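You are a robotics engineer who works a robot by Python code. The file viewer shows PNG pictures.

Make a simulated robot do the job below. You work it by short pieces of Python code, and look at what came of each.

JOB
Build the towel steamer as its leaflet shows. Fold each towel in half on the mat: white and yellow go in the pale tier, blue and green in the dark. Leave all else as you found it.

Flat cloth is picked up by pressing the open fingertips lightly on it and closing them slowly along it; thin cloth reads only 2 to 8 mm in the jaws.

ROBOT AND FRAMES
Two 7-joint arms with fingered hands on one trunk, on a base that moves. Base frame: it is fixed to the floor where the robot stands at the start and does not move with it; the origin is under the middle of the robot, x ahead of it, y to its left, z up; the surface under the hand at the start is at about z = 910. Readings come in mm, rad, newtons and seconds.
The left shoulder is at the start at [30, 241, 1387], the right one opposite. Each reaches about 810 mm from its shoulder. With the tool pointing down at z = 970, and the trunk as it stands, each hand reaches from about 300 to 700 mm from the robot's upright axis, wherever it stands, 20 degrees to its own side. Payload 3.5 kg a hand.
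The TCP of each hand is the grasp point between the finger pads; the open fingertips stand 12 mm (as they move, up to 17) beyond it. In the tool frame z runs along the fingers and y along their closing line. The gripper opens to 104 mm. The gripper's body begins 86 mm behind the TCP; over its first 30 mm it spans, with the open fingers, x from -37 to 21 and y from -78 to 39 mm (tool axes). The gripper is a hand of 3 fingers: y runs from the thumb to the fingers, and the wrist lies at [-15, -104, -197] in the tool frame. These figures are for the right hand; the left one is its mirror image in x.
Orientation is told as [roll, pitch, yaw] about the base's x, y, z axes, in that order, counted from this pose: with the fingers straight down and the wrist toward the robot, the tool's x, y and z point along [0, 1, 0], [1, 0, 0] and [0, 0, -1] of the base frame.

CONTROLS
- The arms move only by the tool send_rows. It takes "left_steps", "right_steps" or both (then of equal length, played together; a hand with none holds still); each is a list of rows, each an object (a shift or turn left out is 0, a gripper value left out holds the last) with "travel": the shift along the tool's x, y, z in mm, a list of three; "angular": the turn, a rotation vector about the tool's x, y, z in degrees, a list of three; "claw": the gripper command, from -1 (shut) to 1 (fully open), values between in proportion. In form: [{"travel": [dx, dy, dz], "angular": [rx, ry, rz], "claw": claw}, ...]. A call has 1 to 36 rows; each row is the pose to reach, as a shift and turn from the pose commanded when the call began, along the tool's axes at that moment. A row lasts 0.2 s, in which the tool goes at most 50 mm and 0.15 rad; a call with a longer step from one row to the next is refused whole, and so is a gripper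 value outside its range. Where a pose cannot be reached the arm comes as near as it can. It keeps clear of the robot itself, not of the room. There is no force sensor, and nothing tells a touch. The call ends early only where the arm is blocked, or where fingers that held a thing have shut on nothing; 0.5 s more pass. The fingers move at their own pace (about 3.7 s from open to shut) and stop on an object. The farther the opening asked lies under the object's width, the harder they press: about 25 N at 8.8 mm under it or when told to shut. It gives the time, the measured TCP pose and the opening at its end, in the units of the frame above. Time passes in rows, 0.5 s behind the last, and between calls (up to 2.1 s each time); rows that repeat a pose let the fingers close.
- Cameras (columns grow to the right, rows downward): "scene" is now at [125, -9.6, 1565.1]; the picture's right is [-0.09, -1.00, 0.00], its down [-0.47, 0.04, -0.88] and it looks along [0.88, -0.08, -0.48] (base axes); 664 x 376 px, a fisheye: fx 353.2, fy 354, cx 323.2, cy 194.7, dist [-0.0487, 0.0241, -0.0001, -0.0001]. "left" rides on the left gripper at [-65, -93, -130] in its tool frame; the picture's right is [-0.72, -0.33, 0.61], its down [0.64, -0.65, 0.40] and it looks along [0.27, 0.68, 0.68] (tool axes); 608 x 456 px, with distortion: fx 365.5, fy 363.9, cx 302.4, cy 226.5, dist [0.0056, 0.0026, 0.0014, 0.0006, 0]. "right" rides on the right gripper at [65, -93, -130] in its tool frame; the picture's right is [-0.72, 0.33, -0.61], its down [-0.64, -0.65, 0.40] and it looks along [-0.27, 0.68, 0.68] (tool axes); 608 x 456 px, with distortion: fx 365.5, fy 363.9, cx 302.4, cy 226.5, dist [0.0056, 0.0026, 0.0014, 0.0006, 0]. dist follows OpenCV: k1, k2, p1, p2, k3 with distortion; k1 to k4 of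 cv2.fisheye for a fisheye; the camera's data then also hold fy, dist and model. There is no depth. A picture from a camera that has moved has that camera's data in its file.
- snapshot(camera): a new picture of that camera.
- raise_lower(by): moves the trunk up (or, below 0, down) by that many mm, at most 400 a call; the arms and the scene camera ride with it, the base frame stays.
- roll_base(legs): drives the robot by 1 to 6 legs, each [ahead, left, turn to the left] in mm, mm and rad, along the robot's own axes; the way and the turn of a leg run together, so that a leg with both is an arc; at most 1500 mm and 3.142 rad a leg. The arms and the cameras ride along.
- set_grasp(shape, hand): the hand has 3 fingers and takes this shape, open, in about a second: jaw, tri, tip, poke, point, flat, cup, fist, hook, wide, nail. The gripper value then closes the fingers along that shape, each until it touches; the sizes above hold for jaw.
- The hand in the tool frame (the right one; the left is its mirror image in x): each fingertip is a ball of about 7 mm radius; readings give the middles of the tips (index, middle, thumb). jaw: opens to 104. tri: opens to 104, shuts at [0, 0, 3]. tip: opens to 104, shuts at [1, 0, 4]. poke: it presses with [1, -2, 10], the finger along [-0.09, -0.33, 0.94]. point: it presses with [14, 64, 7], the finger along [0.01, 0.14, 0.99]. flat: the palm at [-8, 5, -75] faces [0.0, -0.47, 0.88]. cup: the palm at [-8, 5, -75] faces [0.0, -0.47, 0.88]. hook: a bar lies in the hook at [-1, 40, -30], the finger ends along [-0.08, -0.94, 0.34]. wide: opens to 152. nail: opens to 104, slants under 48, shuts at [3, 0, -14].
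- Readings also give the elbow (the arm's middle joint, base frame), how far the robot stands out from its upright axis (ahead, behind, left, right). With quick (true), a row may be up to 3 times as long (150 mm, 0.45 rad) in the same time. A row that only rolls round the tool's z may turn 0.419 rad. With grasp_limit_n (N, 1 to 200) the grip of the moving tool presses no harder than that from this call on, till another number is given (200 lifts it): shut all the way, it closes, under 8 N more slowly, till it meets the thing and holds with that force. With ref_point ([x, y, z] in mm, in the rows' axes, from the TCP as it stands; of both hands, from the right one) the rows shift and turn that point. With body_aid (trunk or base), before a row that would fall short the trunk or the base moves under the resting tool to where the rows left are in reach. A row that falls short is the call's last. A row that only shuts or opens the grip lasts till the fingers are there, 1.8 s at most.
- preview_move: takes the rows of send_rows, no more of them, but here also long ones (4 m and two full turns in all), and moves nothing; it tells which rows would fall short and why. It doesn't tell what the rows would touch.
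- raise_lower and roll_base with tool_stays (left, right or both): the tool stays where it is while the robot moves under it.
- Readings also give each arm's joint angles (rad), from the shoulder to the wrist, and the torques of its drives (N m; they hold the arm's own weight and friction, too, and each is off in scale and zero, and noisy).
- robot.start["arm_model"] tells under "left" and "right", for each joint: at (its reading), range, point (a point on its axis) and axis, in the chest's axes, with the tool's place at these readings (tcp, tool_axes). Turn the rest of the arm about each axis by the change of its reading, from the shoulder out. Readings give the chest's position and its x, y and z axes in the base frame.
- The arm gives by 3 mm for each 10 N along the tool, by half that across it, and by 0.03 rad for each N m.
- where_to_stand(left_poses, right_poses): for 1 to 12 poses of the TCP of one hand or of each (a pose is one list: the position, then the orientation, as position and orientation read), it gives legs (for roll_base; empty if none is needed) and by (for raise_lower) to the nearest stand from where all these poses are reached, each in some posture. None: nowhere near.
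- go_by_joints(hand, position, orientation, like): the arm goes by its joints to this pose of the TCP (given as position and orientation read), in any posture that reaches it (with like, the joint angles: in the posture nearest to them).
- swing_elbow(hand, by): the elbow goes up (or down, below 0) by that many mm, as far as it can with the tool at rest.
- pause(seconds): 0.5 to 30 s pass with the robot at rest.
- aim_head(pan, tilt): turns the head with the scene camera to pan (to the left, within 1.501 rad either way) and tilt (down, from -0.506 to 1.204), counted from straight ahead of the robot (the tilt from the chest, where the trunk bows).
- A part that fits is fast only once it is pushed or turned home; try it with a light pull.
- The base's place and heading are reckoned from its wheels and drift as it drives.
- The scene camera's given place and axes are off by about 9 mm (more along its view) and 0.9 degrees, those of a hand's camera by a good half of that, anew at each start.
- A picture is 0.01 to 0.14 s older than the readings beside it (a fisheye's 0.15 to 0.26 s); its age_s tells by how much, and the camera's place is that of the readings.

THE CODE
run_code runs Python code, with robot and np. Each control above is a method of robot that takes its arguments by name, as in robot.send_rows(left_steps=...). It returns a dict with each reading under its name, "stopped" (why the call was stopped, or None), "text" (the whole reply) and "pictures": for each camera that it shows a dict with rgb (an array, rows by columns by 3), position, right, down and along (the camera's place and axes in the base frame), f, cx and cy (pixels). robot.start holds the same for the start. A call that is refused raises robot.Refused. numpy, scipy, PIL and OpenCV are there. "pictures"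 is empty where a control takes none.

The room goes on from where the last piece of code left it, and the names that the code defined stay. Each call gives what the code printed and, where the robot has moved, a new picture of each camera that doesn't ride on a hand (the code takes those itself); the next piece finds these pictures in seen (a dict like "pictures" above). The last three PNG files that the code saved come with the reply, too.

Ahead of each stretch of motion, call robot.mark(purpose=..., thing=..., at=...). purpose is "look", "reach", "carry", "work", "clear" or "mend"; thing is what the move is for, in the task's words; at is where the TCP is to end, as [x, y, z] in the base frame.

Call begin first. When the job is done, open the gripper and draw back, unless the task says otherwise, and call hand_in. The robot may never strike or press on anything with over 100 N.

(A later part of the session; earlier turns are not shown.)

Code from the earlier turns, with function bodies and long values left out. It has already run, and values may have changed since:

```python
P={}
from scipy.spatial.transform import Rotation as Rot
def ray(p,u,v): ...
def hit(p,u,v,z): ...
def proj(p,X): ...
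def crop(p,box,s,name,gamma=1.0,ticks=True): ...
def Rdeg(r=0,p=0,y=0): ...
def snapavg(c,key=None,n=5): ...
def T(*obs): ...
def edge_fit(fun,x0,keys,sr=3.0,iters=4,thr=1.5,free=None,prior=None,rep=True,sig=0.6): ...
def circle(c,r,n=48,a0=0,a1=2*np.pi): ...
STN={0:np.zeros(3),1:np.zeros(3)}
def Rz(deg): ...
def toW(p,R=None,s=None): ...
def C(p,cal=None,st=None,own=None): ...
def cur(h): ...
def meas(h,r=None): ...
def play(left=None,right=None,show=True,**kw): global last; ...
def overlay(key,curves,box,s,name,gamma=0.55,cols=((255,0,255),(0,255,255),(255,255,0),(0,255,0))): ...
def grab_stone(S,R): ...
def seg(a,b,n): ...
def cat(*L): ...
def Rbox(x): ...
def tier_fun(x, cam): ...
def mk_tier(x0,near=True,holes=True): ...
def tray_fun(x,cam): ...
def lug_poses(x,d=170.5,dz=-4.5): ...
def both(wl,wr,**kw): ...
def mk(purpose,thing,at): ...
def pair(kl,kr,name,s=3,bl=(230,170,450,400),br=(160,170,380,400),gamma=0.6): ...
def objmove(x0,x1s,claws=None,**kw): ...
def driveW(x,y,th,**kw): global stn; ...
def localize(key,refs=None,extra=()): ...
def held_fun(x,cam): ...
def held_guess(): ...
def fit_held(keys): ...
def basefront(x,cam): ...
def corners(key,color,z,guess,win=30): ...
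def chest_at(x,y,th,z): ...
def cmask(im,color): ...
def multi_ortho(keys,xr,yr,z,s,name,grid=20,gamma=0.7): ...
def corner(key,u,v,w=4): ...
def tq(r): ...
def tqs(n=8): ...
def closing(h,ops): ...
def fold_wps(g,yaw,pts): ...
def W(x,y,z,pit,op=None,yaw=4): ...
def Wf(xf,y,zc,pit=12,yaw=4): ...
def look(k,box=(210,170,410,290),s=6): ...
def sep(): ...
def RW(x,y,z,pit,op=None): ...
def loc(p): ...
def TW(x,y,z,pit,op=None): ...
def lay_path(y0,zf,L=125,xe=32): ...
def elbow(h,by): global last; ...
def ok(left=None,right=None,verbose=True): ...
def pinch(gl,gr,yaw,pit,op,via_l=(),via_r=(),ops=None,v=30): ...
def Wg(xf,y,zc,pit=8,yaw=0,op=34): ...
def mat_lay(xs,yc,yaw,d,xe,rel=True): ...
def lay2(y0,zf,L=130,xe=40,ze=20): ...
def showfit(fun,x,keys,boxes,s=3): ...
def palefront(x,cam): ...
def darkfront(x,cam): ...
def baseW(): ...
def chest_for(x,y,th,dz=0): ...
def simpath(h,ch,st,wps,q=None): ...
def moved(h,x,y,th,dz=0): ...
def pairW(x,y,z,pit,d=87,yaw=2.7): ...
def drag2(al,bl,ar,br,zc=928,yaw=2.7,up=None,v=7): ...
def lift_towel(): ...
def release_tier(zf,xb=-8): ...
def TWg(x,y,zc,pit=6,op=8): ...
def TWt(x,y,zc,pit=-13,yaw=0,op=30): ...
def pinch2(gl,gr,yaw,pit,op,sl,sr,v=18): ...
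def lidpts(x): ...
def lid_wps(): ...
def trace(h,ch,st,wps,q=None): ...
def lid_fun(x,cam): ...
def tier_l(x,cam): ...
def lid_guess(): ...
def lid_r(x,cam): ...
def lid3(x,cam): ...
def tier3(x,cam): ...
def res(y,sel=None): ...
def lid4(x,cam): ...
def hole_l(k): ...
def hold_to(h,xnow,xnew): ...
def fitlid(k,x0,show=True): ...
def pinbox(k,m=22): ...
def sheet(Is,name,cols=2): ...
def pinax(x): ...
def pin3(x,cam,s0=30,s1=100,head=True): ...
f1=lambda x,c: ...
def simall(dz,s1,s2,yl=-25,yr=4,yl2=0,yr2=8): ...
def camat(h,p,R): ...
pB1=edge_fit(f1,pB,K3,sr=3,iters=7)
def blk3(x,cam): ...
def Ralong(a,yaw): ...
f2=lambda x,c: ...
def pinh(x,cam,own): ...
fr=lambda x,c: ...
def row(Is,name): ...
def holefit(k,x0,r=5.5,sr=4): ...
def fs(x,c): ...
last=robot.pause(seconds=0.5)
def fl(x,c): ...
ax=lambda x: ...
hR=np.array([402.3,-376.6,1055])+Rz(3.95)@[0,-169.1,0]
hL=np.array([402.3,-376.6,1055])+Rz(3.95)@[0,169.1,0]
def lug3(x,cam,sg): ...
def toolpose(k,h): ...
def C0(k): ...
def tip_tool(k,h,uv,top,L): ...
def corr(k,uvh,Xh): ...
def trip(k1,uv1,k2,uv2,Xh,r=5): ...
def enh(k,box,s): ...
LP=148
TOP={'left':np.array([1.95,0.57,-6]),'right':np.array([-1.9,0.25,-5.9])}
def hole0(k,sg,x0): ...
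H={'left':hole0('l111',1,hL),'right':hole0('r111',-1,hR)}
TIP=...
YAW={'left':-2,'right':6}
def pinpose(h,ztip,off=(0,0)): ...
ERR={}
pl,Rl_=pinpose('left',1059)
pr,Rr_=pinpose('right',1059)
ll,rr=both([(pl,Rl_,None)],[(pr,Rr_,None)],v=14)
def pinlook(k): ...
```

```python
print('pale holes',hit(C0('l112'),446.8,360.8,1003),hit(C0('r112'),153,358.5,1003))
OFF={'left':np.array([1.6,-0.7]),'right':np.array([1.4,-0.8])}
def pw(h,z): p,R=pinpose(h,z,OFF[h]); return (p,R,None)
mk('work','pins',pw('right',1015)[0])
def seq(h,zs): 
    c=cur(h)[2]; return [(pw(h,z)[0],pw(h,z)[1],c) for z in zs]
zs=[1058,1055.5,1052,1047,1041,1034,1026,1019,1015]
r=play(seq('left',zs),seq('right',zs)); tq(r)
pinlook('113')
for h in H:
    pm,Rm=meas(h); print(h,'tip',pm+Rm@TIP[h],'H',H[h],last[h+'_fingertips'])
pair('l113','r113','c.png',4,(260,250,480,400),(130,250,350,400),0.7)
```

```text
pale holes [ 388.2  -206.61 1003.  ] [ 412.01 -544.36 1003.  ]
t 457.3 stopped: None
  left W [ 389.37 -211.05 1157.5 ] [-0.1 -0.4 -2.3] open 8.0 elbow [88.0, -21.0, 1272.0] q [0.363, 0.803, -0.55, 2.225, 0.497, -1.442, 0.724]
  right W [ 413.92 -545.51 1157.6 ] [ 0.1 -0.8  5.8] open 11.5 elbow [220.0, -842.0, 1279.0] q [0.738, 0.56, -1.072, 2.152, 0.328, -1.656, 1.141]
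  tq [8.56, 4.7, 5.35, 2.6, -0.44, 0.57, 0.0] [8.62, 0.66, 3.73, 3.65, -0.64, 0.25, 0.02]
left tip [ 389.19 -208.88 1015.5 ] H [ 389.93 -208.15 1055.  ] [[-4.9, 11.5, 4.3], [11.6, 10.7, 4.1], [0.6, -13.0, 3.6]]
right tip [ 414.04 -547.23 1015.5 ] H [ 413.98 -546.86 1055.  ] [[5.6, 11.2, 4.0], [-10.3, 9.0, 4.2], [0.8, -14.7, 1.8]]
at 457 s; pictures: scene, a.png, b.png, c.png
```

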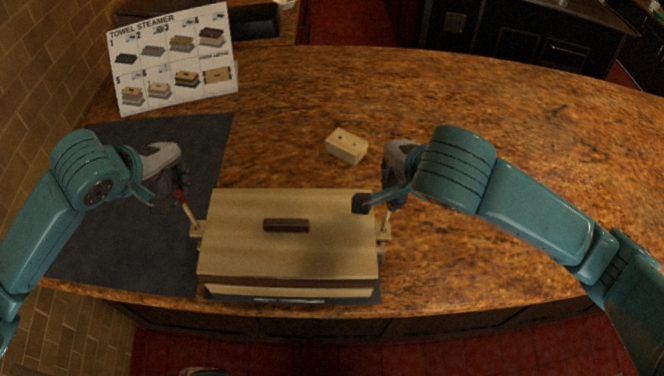

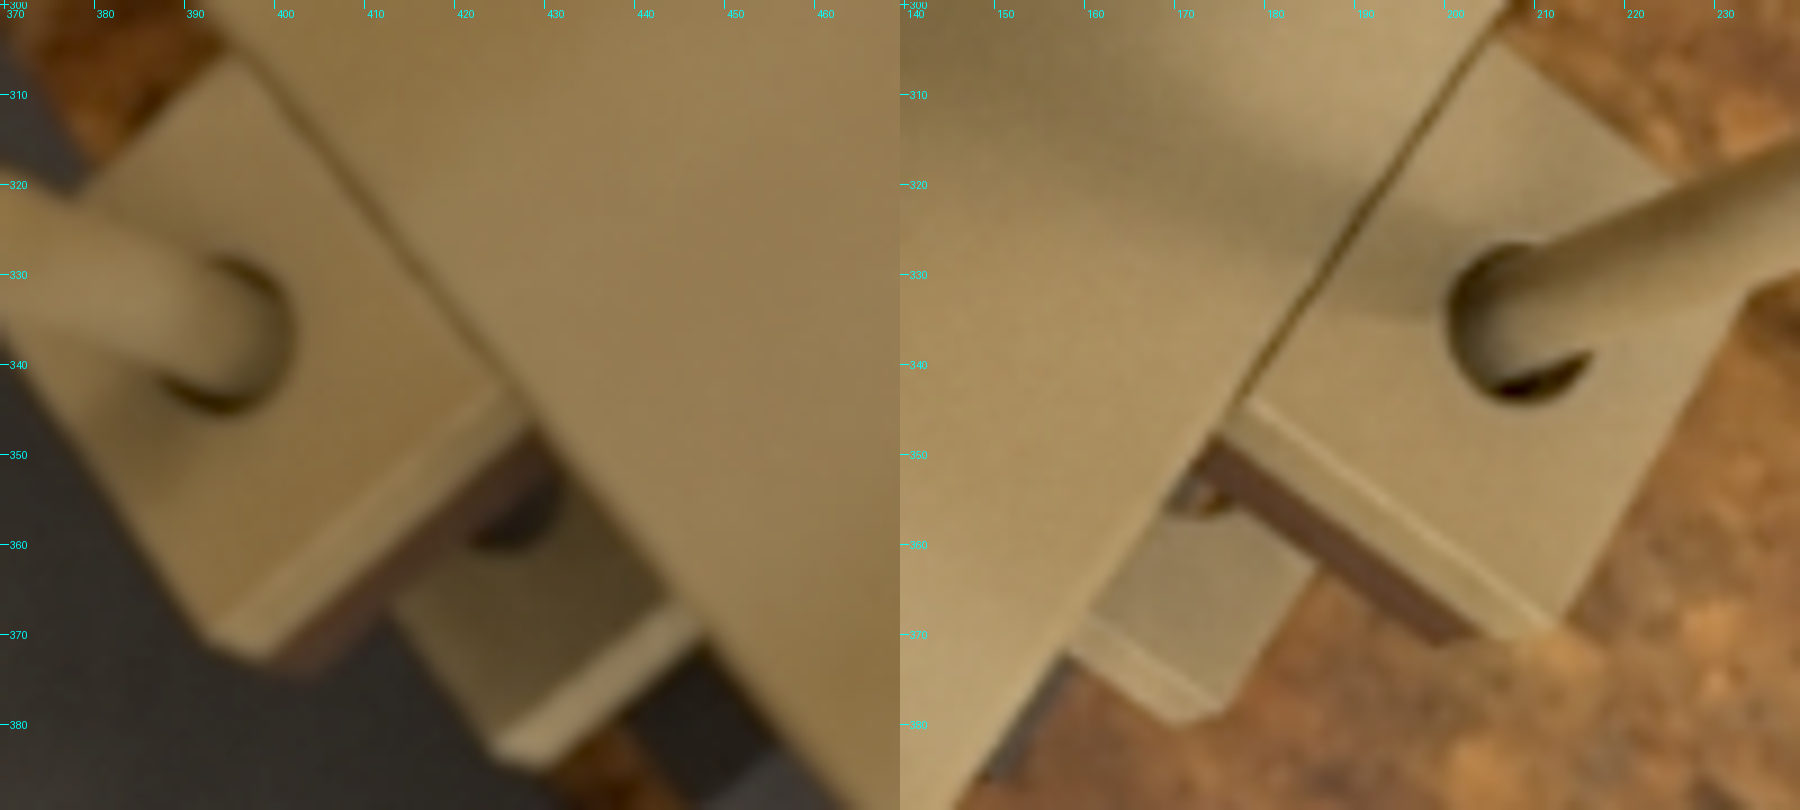

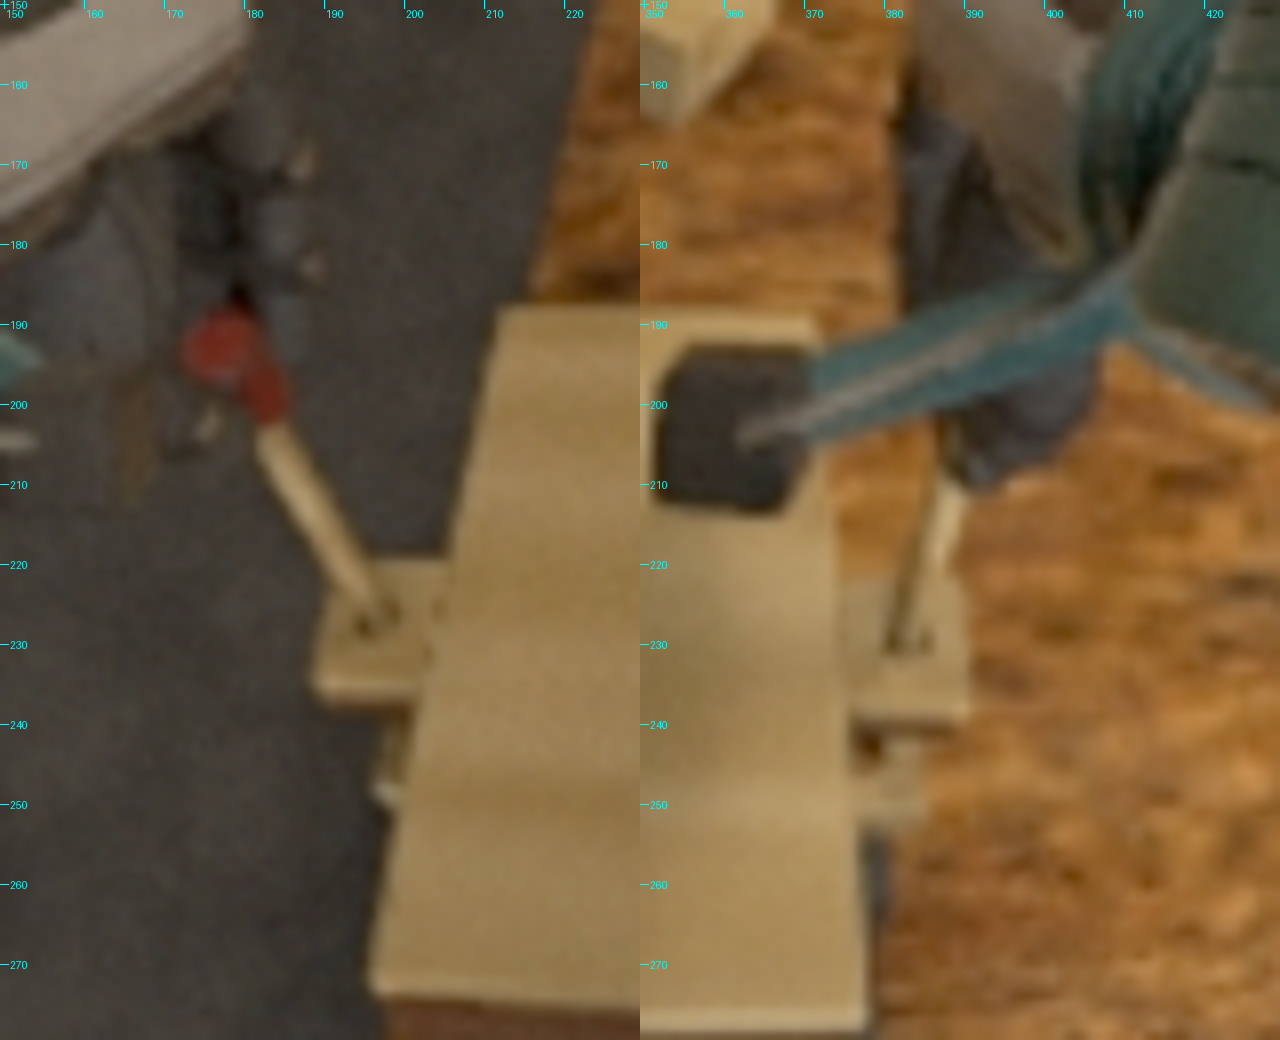

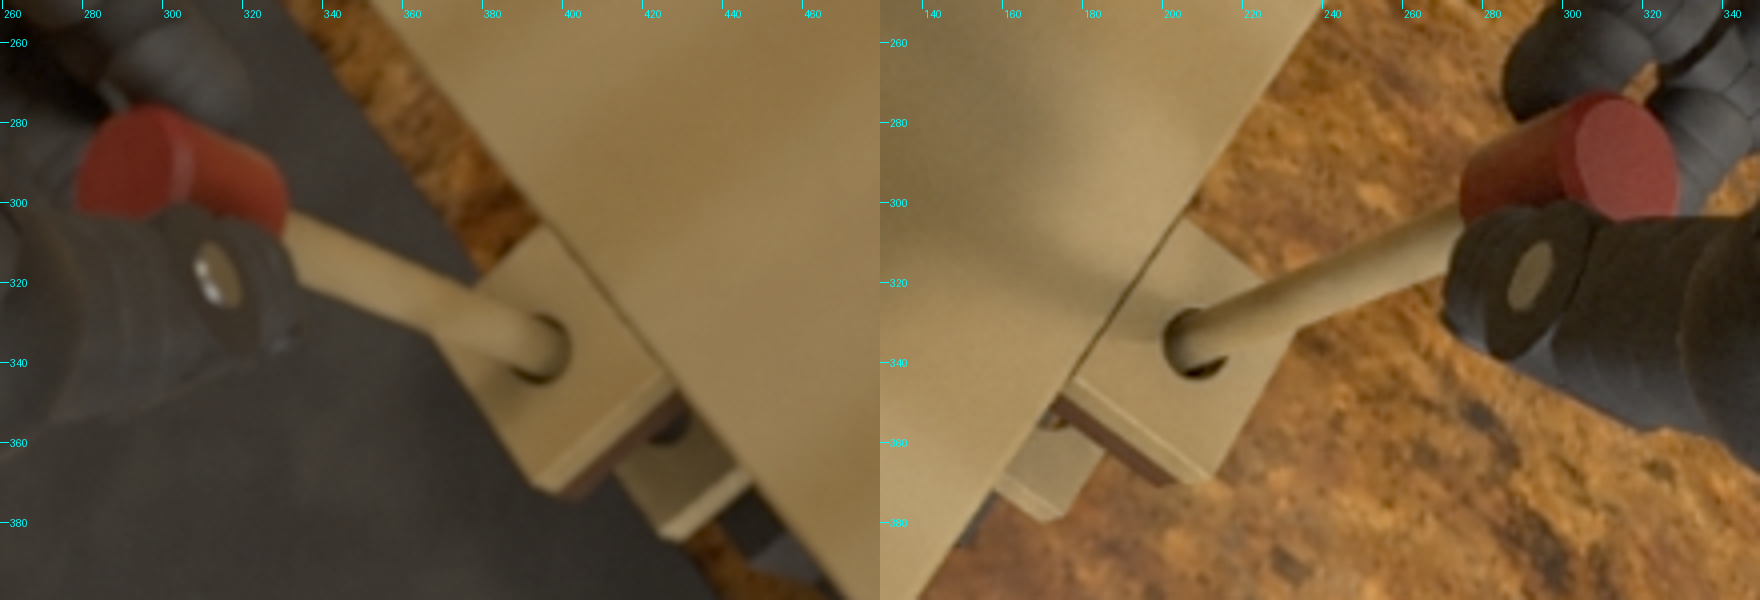

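```python
print('pale holes',hit(C0('l113'),425,353.5,1003),hit(C0('r113'),173,349.7,1003),'lid holes',hit(C0('l113'),394.3,336.7,1055),hit(C0('r113'),208.3,335.4,1055))
OFF={'left':np.array([1.6,-0.2]),'right':np.array([1.0,-0.1])}
mk('work','pins',pw('right',970)[0])
zs=[1011,1006,1002,998,994,989,982,975,970]
r=play(seq('left',zs),seq('right',zs)); tq(r)
pinlook('114')
for h in H:
    pm,Rm=meas(h); print(h,'tip',pm+Rm@TIP[h],'H',H[h],last[h+'_fingertips'])
pair('l114','r114','a.png',4,(260,250,480,400),(130,250,350,400),0.7)
```

```text
pale holes [ 388.78 -206.48 1003.  ] [ 412.48 -544.81 1003.  ] lid holes [ 390.84 -207.87 1055.  ] [ 414.44 -546.83 1055.  ]
t 459.6 stopped: None
  left W [ 389.76 -210.24 1112.1 ] [-0.1 -0.4 -2.2] open 8.0 elbow [72.0, -27.0, 1261.0] q [0.279, 0.785, -0.585, 2.142, 0.407, -1.309, 0.716]
  right W [ 413.92 -545.11 1112.6 ] [-0.  -0.9  6.2] open 10.2 elbow [206.0, -845.0, 1268.0] q [0.675, 0.571, -1.133, 2.072, 0.246, -1.527, 1.161]
  tq [8.41, 4.78, 4.91, 3.08, -0.52, 0.65, 0.02] [8.8, 0.6, 3.91, 4.04, -0.59, 0.25, 0.03]
left tip [ 389.57 -208.07  970.1 ] H [ 389.93 -208.15 1055.  ] [[-4.9, 11.5, 4.3], [11.6, 10.7, 4.1], [0.6, -13.0, 3.6]]
right tip [ 414.36 -547.08  970.5 ] H [ 413.98 -546.86 1055.  ] [[5.6, 11.2, 4.0], [-12.1, 9.6, 4.4], [0.1, -14.8, 2.2]]
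at 460 s; pictures: scene, b.png, a.png
```

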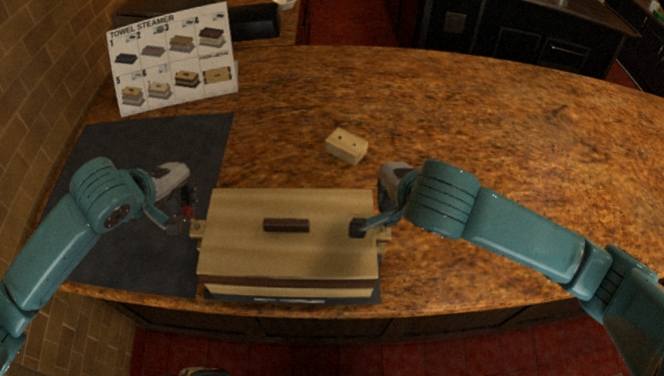

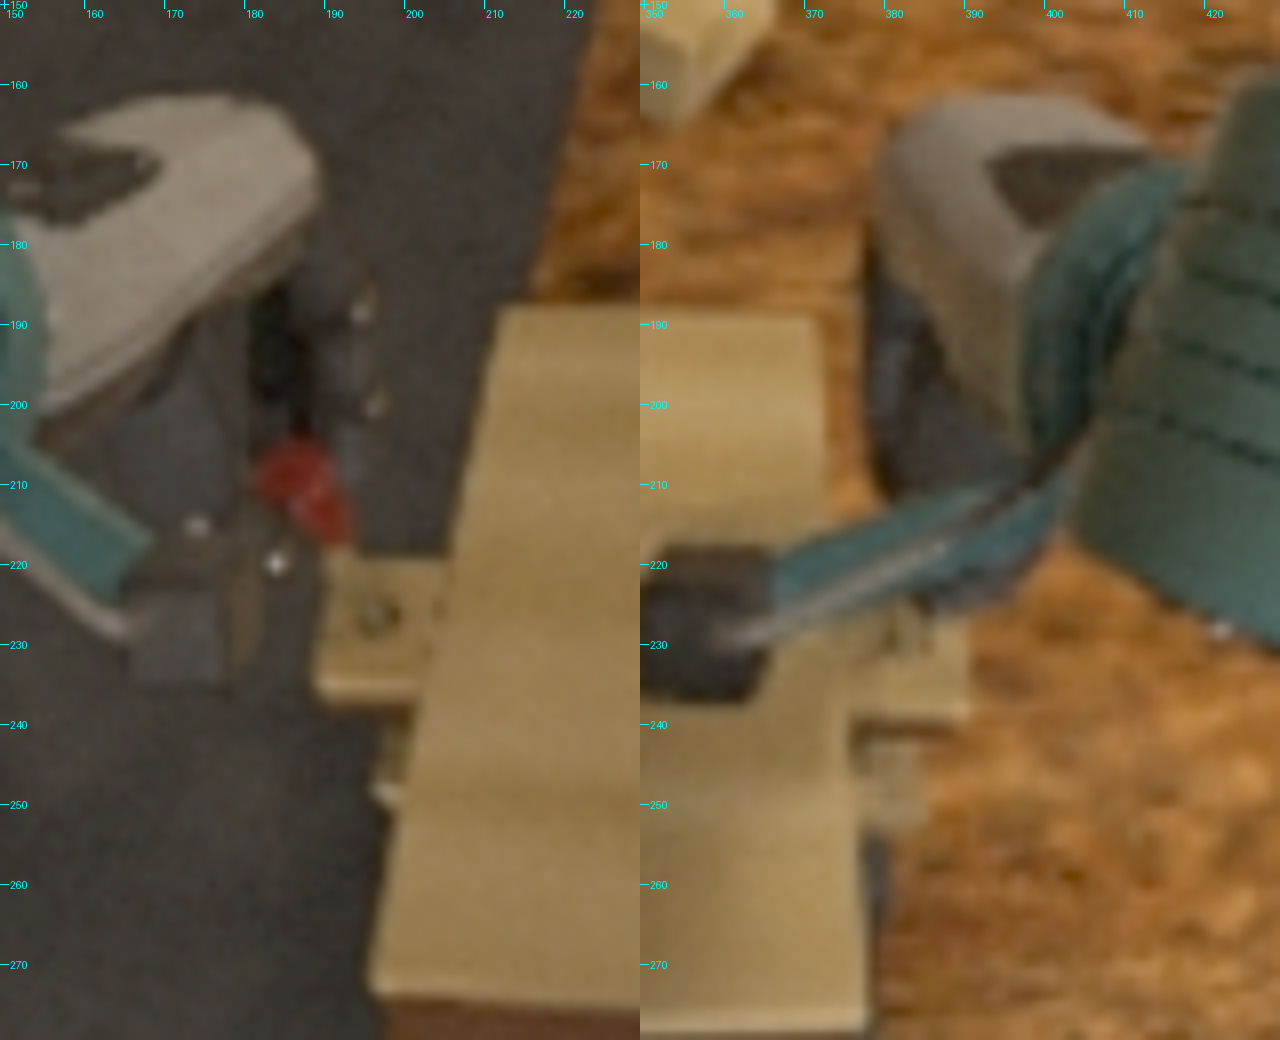

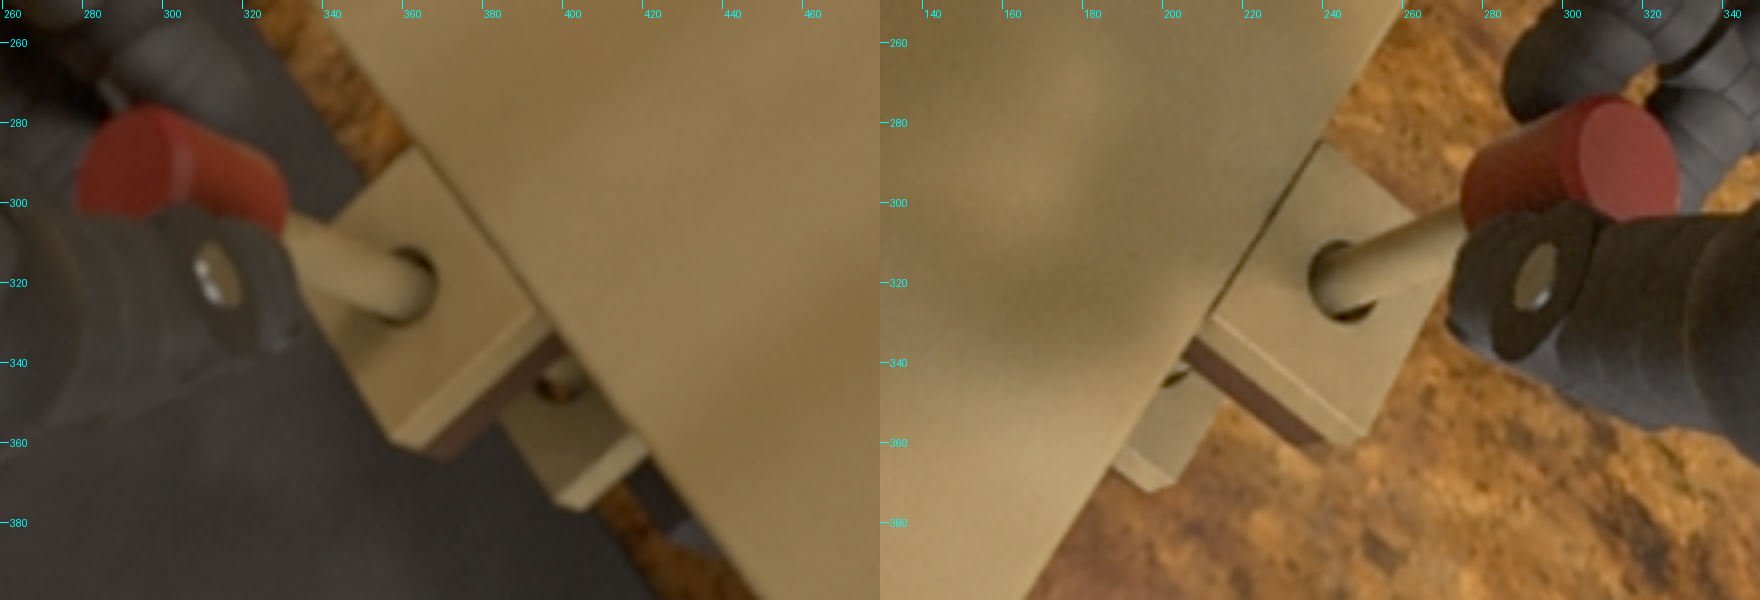

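```python
mk('work','pins',pw('right',934)[0])
zs=[966,961,957,953,949,944,939,936,934]
r=play(seq('left',zs),seq('right',zs)); tq(r)
pinlook('115')
for h in H:
    pm,Rm=meas(h); print(h,'tip',pm+Rm@TIP[h],'H',H[h],last[h+'_fingertips'])
pair('l115','r115','a.png',5,(260,240,430,400),(170,240,350,400),0.7)
```

```text
t 461.7 stopped: None
  left W [ 389.85 -210.14 1076.5 ] [-0.1 -0.8 -2.2] open 8.0 elbow [61.0, -33.0, 1251.0] q [0.225, 0.761, -0.611, 2.065, 0.335, -1.203, 0.714]
  right W [ 413.62 -545.22 1076.1 ] [ 0.  -0.8  6.2] open 9.6 elbow [194.0, -843.0, 1257.0] q [0.62, 0.564, -1.161, 1.991, 0.178, -1.431, 1.171]
  tq [7.32, 3.98, 4.62, 3.18, -0.5, 0.7, -0.02] [8.17, -0.18, 3.86, 4.32, -0.7, 0.28, 0.02]
left tip [ 390.66 -208.01  934.5 ] H [ 389.93 -208.15 1055.  ] [[-4.9, 11.5, 4.3], [11.6, 10.7, 4.1], [0.6, -13.0, 3.6]]
right tip [ 413.78 -547.22  934.  ] H [ 413.98 -546.86 1055.  ] [[5.6, 11.2, 4.0], [-12.1, 9.6, 4.4], [0.1, -14.8, 2.2]]
at 462 s; pictures: scene, b.png, a.png
```

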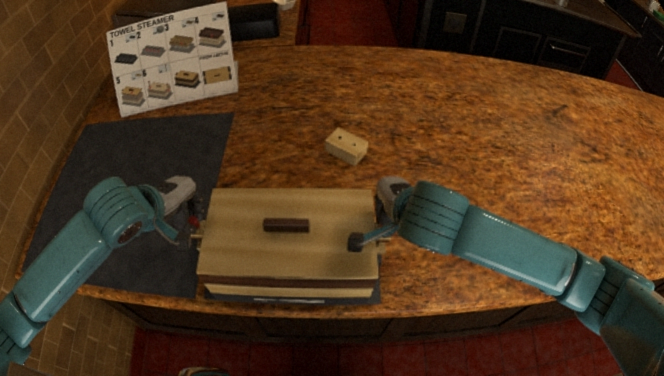

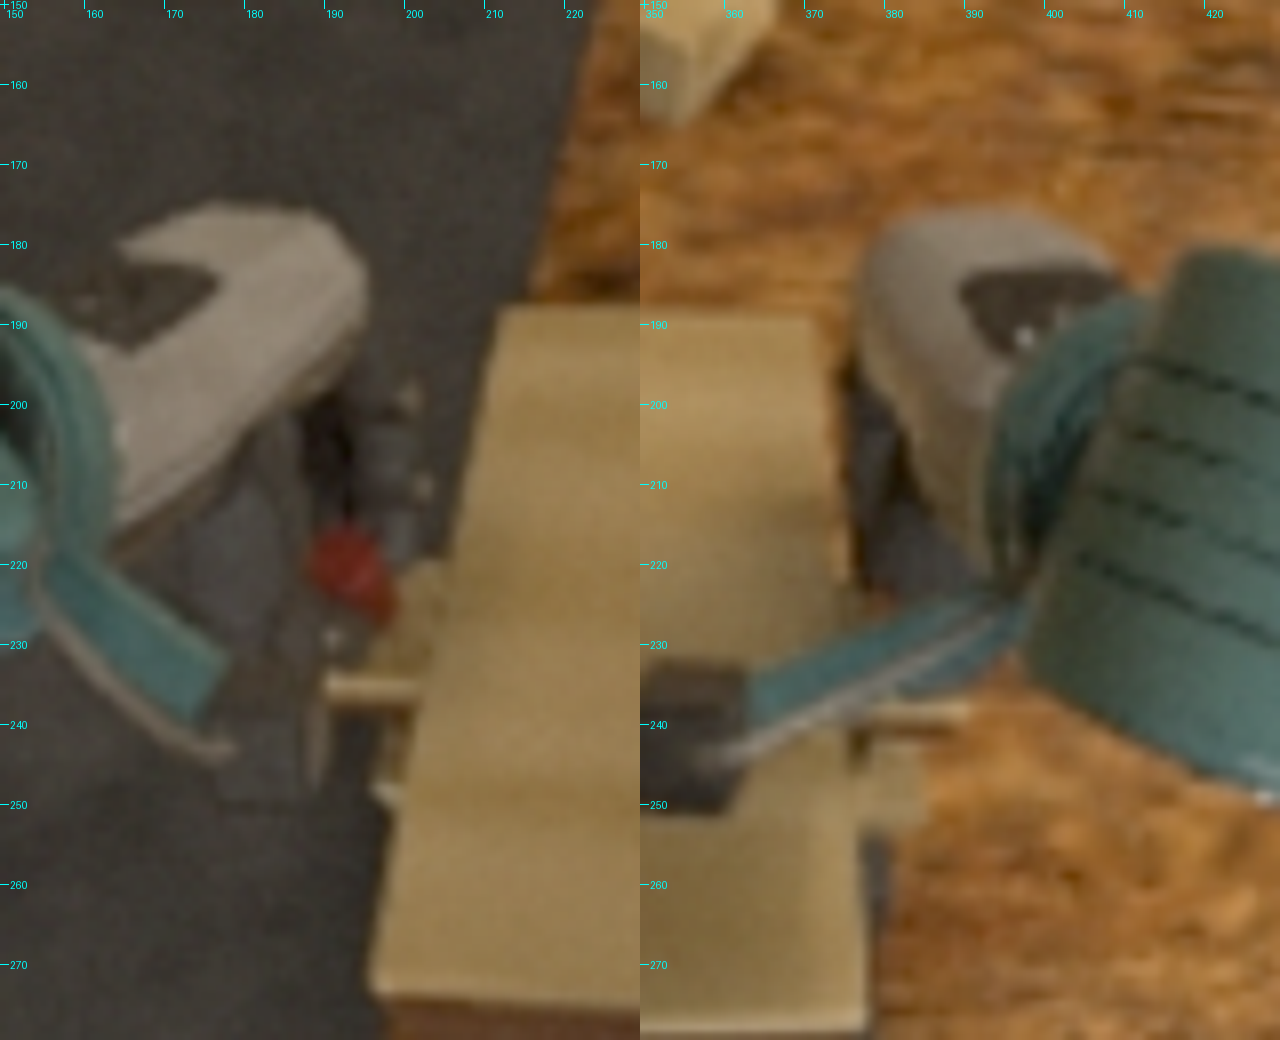

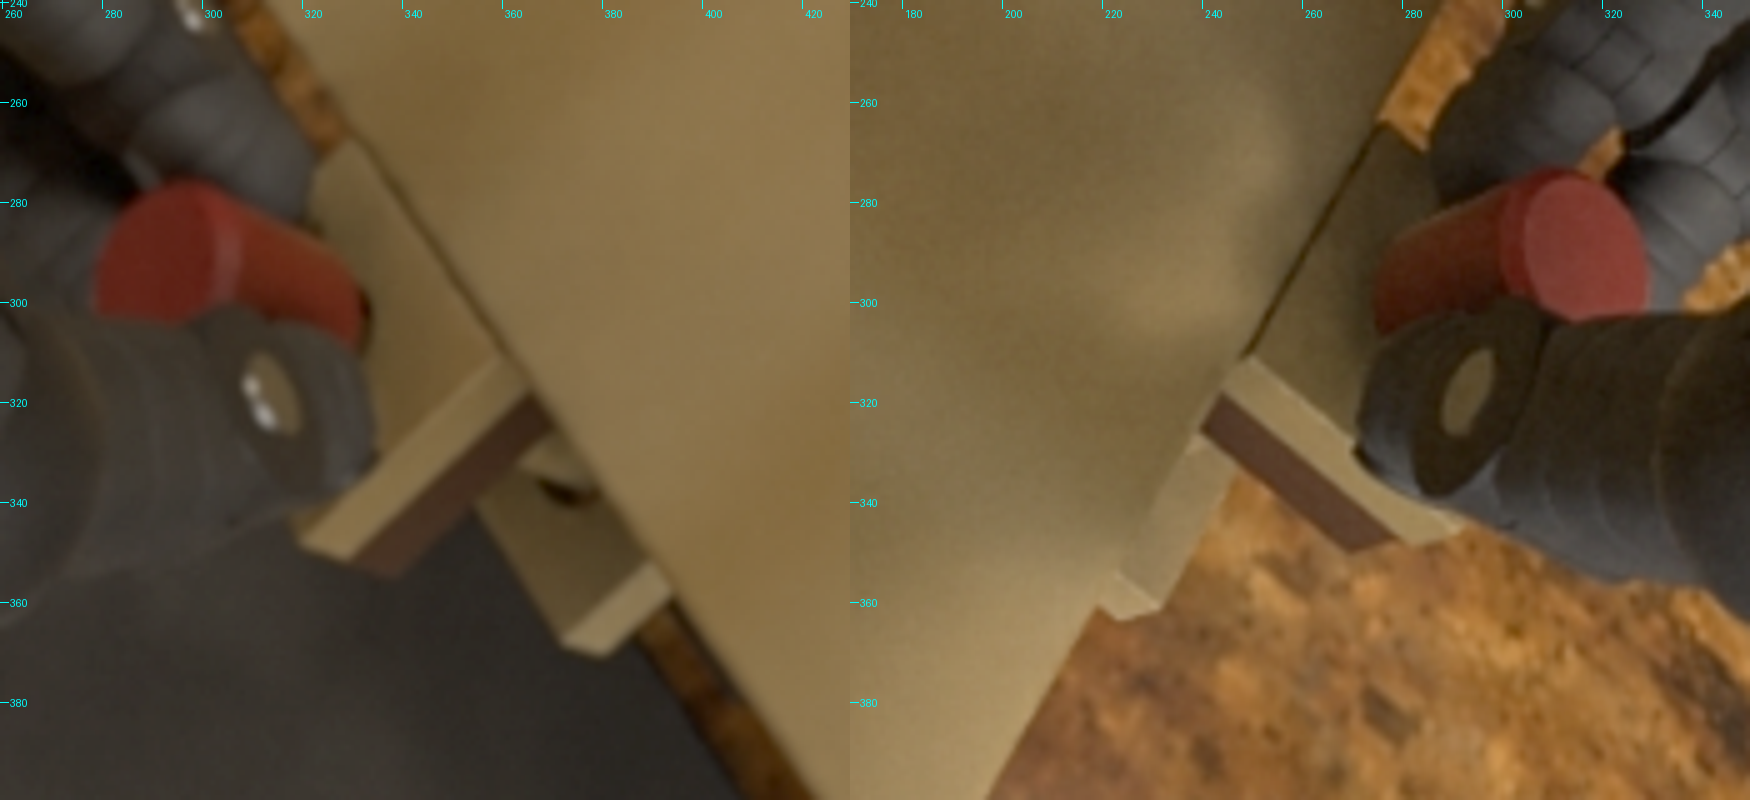

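```python
mk('work','pins',pw('right',924.5)[0])
zs=[932,929.5,927.5,926,925,924.5]
r=play(seq('left',zs),seq('right',zs)); tq(r)
pinlook('116')
for h in H:
    pm,Rm=meas(h); print(h,'tip',pm+Rm@TIP[h],'H',H[h],last[h+'_fingertips'])
pair('l116','r116','a.png',5,(260,240,430,400),(170,240,350,400),0.7)
```

```text
t 463.2 stopped: None
  left W [ 390.55 -210.12 1070.7 ] [ 0.  -1.2 -2.2] open 9.3 elbow [59.9, -35.0, 1250.0] q [0.216, 0.756, -0.614, 2.047, 0.319, -1.178, 0.712]
  right W [ 414.11 -544.91 1070.8 ] [ 0.1 -1.2  6.2] open 10.2 elbow [193.0, -843.0, 1255.0] q [0.611, 0.56, -1.164, 1.976, 0.162, -1.41, 1.175]
  tq [5.16, 4.04, 2.53, 1.26, 0.0, 0.05, -0.1] [5.53, 0.28, 1.81, 2.52, -0.09, 0.11, 0.01]
left tip [ 392.36 -207.75  928.72] H [ 389.93 -208.15 1055.  ] [[-6.0, 10.6, 4.5], [11.6, 9.4, 3.0], [1.3, -13.8, 3.2]]
right tip [ 415.23 -546.52  928.7 ] H [ 413.98 -546.86 1055.  ] [[5.6, 11.2, 4.0], [-12.0, 7.5, 3.7], [1.0, -15.1, 3.2]]
at 463 s; pictures: scene, b.png, a.png
```

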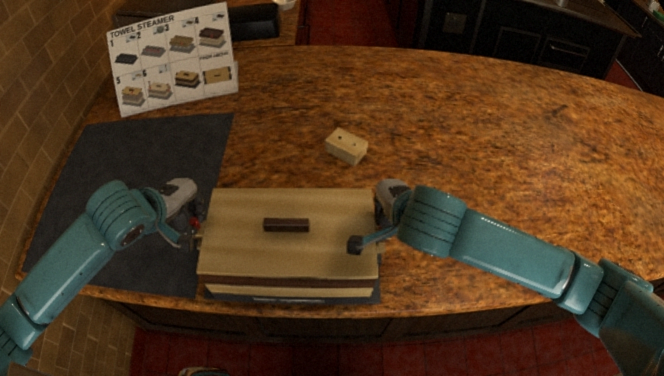

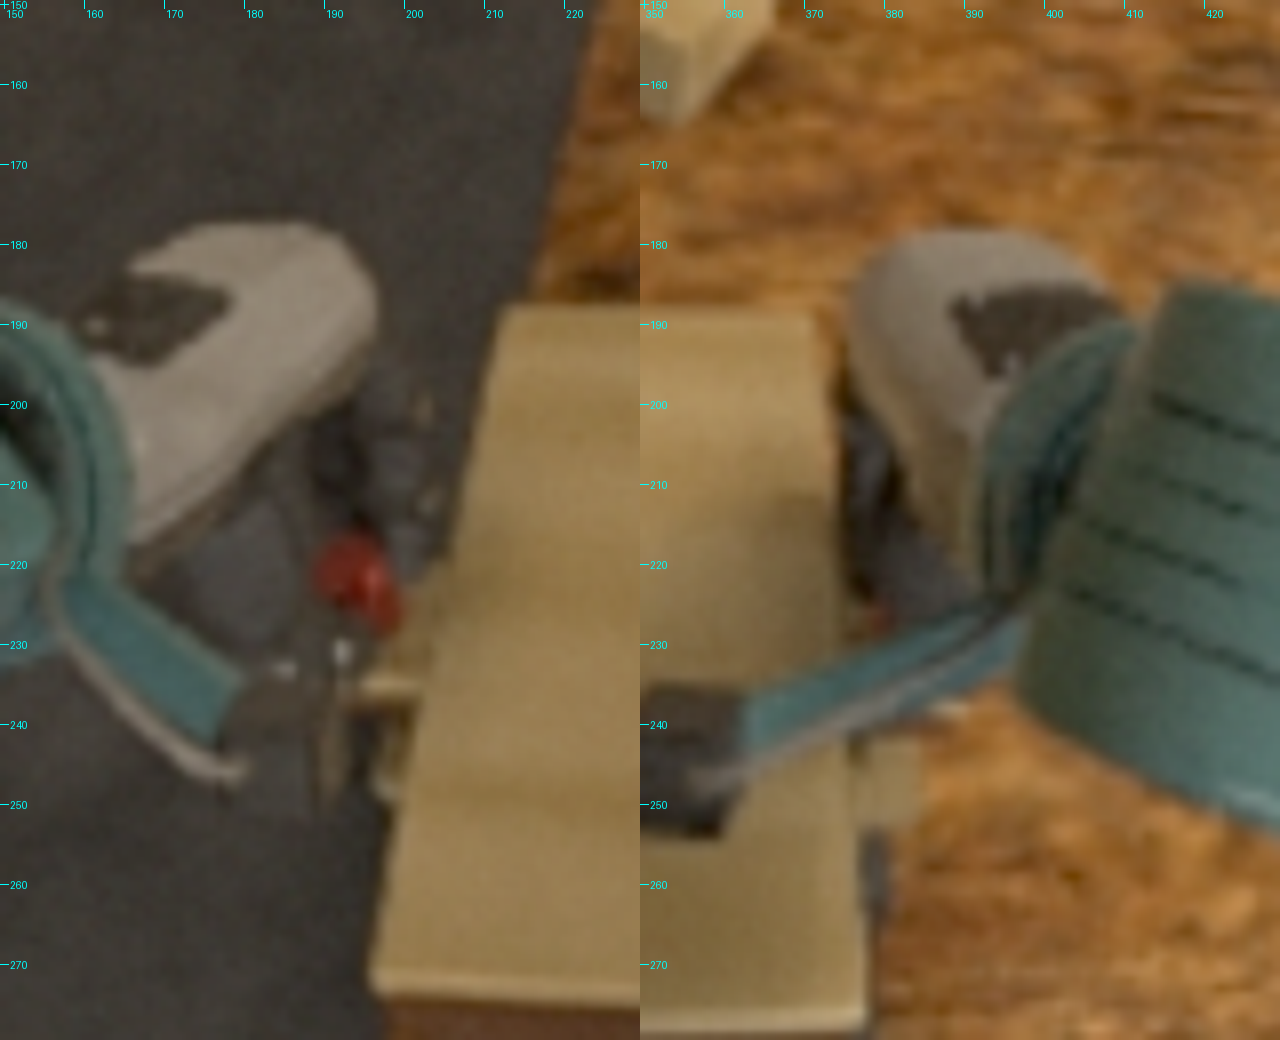

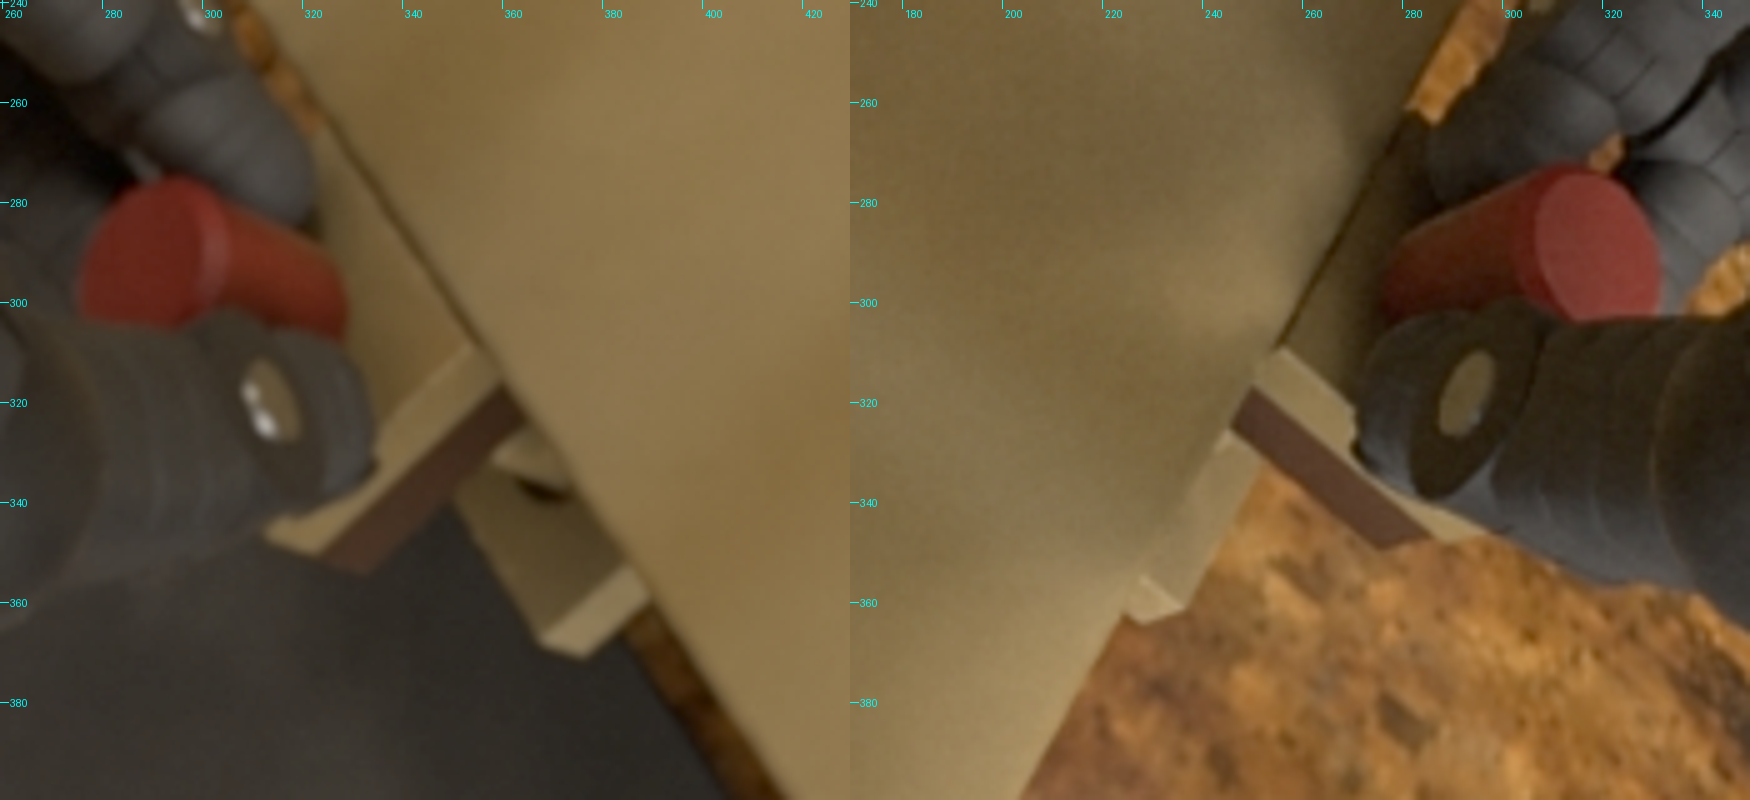

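```python
def head3(x,cam,side=0,ct=1.5):
    c=np.array(x[:3],float); a=pinax(x); rh,lh,ct=x[5:8]
    v=c-cam['position']; v=v-a*(v@a); v/=np.linalg.norm(v); n=np.cross(a,v); L=[]
    arc=lambda cc,r,t0,t1,k:(lambda t:(cc+r*(np.cos(t)[:,None]*v+np.sin(t)[:,None]*n),-np.sin(t)[:,None]*v+np.cos(t)[:,None]*n))(np.radians(np.linspace(t0,t1,k)))
    for sg in ((1,-1) if side==0 else (side,)):
        L.append(seg(c+a*4+sg*n*rh,c+a*(lh-3)+sg*n*rh,7))
        L.append(arc(c,rh-ct,sg*2,sg*35,5))
        L.append(arc(c+a*lh,rh,sg*115,sg*(178 if side==0 else 168),7))
    return cat(*L)
for nm,p0,ks in (('B',pB1,['l103','r103','r104','l104']),('A',[732.2,-457.4,1064.7,2.5,.6],['l103','r103','r106','l106','l107','r107'])):
    x=edge_fit(head3,[*p0[:5],9,21,1.5],ks,sr=2.5,iters=6,free=[0,1,2,5,6])
xB=edge_fit(head3,[*pB1[:5],9,21,1.5],['r104'],sr=3,iters=6,free=[0,1,5,6])
row([overlay('r104',[head3(xB,C('r104'))[0]],(268,262,338,322),13,None,0.6),crop(P['r116'],(262,262,338,322),13,None,0.5)],'a.png')
row([crop(P['l115'],(270,262,346,322),12,None,0.5),crop(P['l116'],(270,262,346,322),12,None,0.5)],'b.png')
```

```text
fit [719.43, -498.69, 1066.1, -0.82, 2.45, 8.72, 21.02, 1.5] n 144 med 0.23
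fit [732.11, -457.38, 1066.81, 2.5, 0.6, 8.77, 21.05, 1.5] n 222 med 0.44
fit [721.67, -499.85, 1063.43, -0.82, 2.45, 8.8, 21.64, 1.5] n 38 med 0.09
at 463 s; pictures: a.png, b.png
```

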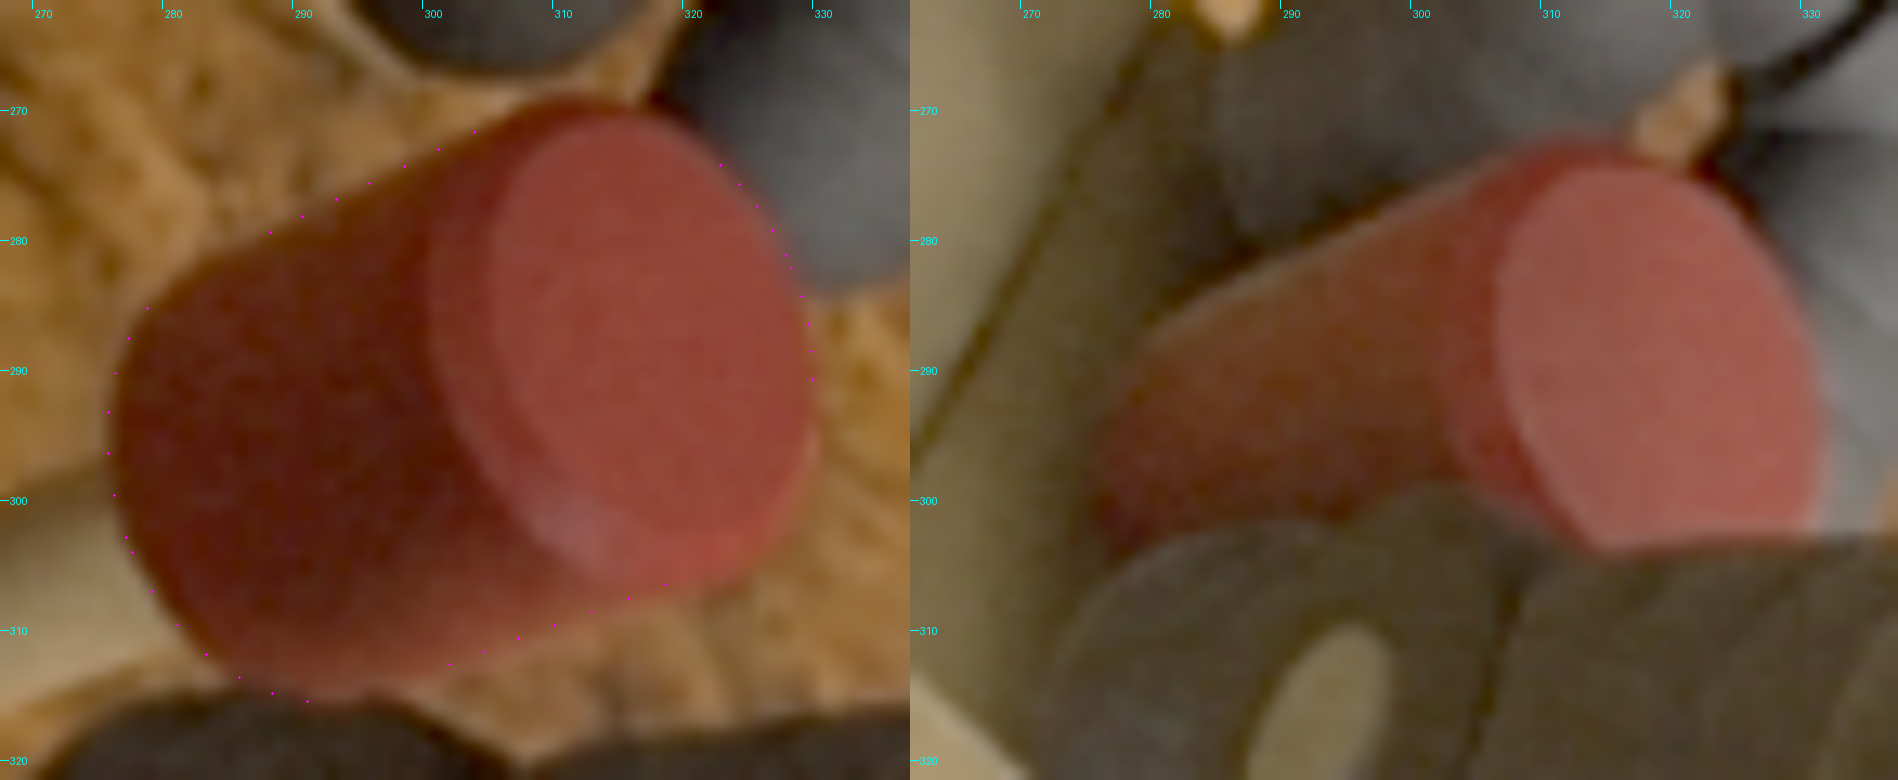

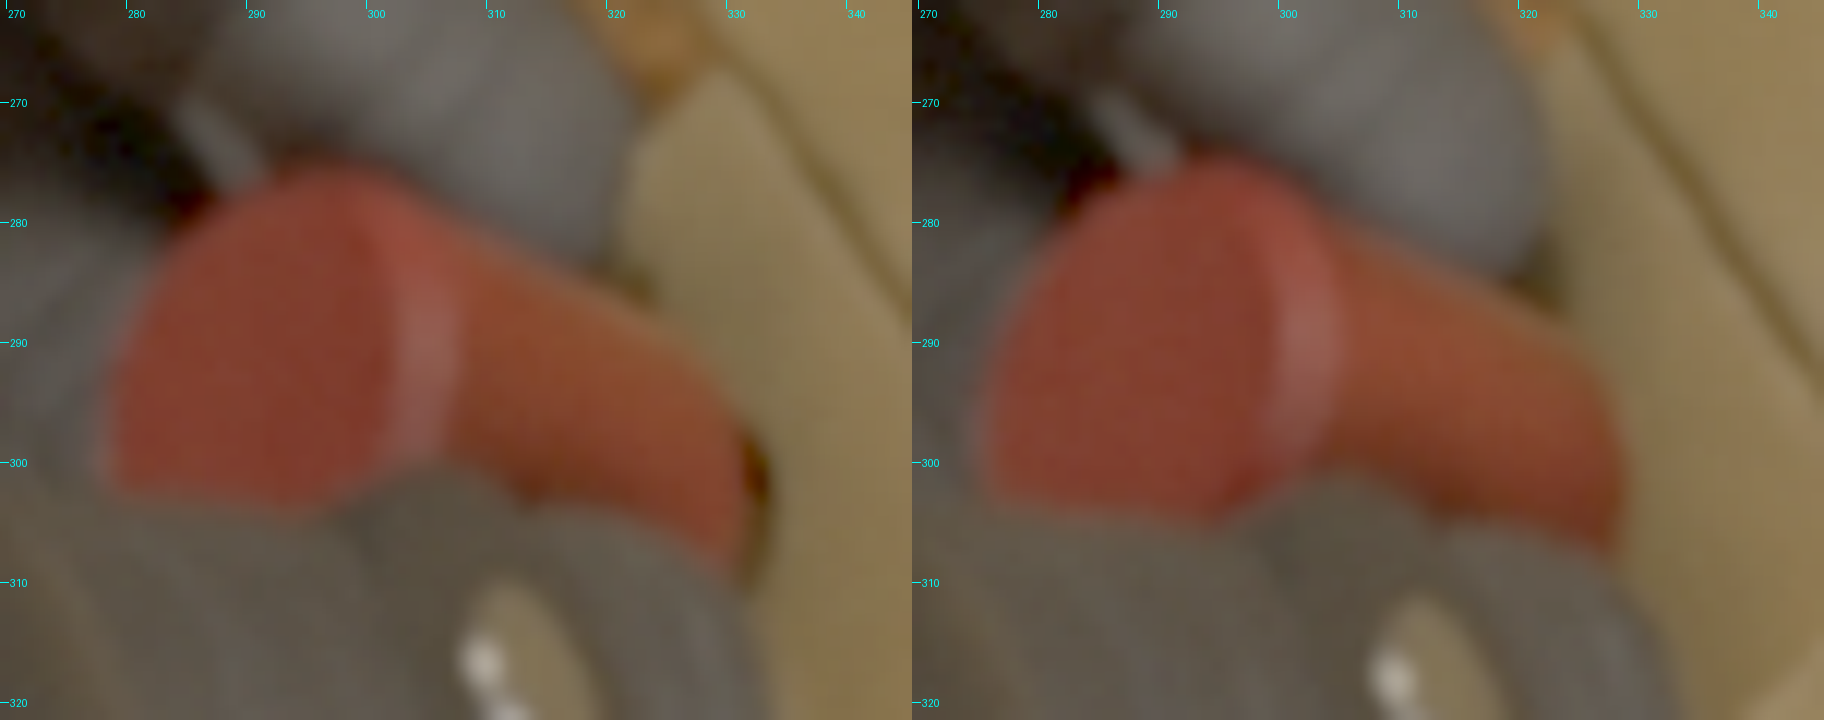

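```python
for k in ('l111','r111','l103','r103'): P[k]['own_keep']=P[k].get('own'); P[k]['own']=np.zeros(6)
def lugn(x,cam,sg):
    Q=Rz(x[3]); L=[]
    far=cam['position'][2]-x[2]>170
    L.append(seg([-16,-sg*12,0],[-16,(sg*12 if far else -sg*1),0],10))
    L.append(seg([-16,-sg*11,-x[5]],[-16,sg*8,-x[5]],10))
    if cam['position'][2]-x[2]>260: L.append(circle([0,0,0],x[4],20) if cam['position'][2]-x[2]>285 else seg([-13,sg*14,0],[0,sg*14,0],6))
    if far: L.append(seg([-13,sg*14,0],[4,sg*14,0],8)); L.append(seg([16,-sg*12,0],[16,sg*2,0],6))
    X,Tg=cat(*L); return X@Q.T+x[:3],Tg@Q.T
LL=edge_fit(lambda x,c:lugn(x,c,1),[*H['left'],3.95,5.5,6],['l111','l112','l113','l114','l115','l116'],sr=2,iters=6,free=[0,1,2,4,5])
LR=edge_fit(lambda x,c:lugn(x,c,-1),[*H['right'],3.95,5.5,6],['r111','r112','r113','r114','r115','r116'],sr=2,iters=6,free=[0,1,2,4,5])
# static heads seen from one hand's camera at several heights
hB=edge_fit(head3,[719.4,-498.7,1066,-0.8,2.45,8.8,21.5,1.5],['r103','r104'],sr=2.5,iters=6,free=[0,1,2,5,6])
hA=edge_fit(head3,[732.2,-457.4,1066,2.5,.6,8.8,21.5,1.5],['r103','r104','r106','r107'],sr=2.5,iters=6,free=[0,1,2,5,6])
for h,sd,LU in (('left',1,LL),('right',-1,LR)):
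    for k in ('114','115','116'):
        kk=h[0]+k; p,R=toolpose(kk,h); out=[]
        for zt in (-6,-8,-10):
            t=p+R@[TOP[h][0],0.3,zt]
            import io,contextlib
            with contextlib.redirect_stdout(io.StringIO()): x=edge_fit(lambda x,c:head3(x,c,sd),[*t,0,0,8.8,21.6,1.5],[kk],sr=4,iters=6,free=[0,1])
            out.append((round(x[2]-21.6-LU[2],1),(np.array(x[:2])-LU[:2]).round(1).tolist(),(R.T@(x[:3]-p)).round(1).tolist()))
        print(kk,'gap, offset from hole, in tool',out)
```

```text
Traceback (most recent call last):
  File "code220", line 10, in <module>
    LL=edge_fit(lambda x,c:lugn(x,c,1),[*H['left'],3.95,5.5,6],['l111','l112','l113','l114','l115','l116'],sr=2,iters=6,free=[0,1,2,4,5])
  File "code12", line 27, in edge_fit
    o=least_squares(res,x[free],loss='cauchy',f_scale=0.35); x[free]=o.x
  File "code12", line 24, in res
    R.append((((proj(p,fun(xx,p)[0])-e)*n).sum(1))[ok])
                ~~~~~~~~~~~~~~~~~~~~^~
ValueError: operands could not be broadcast together with shapes (34,2) (54,2)
at 463 s; pictures: none, as the robot has not moved
```

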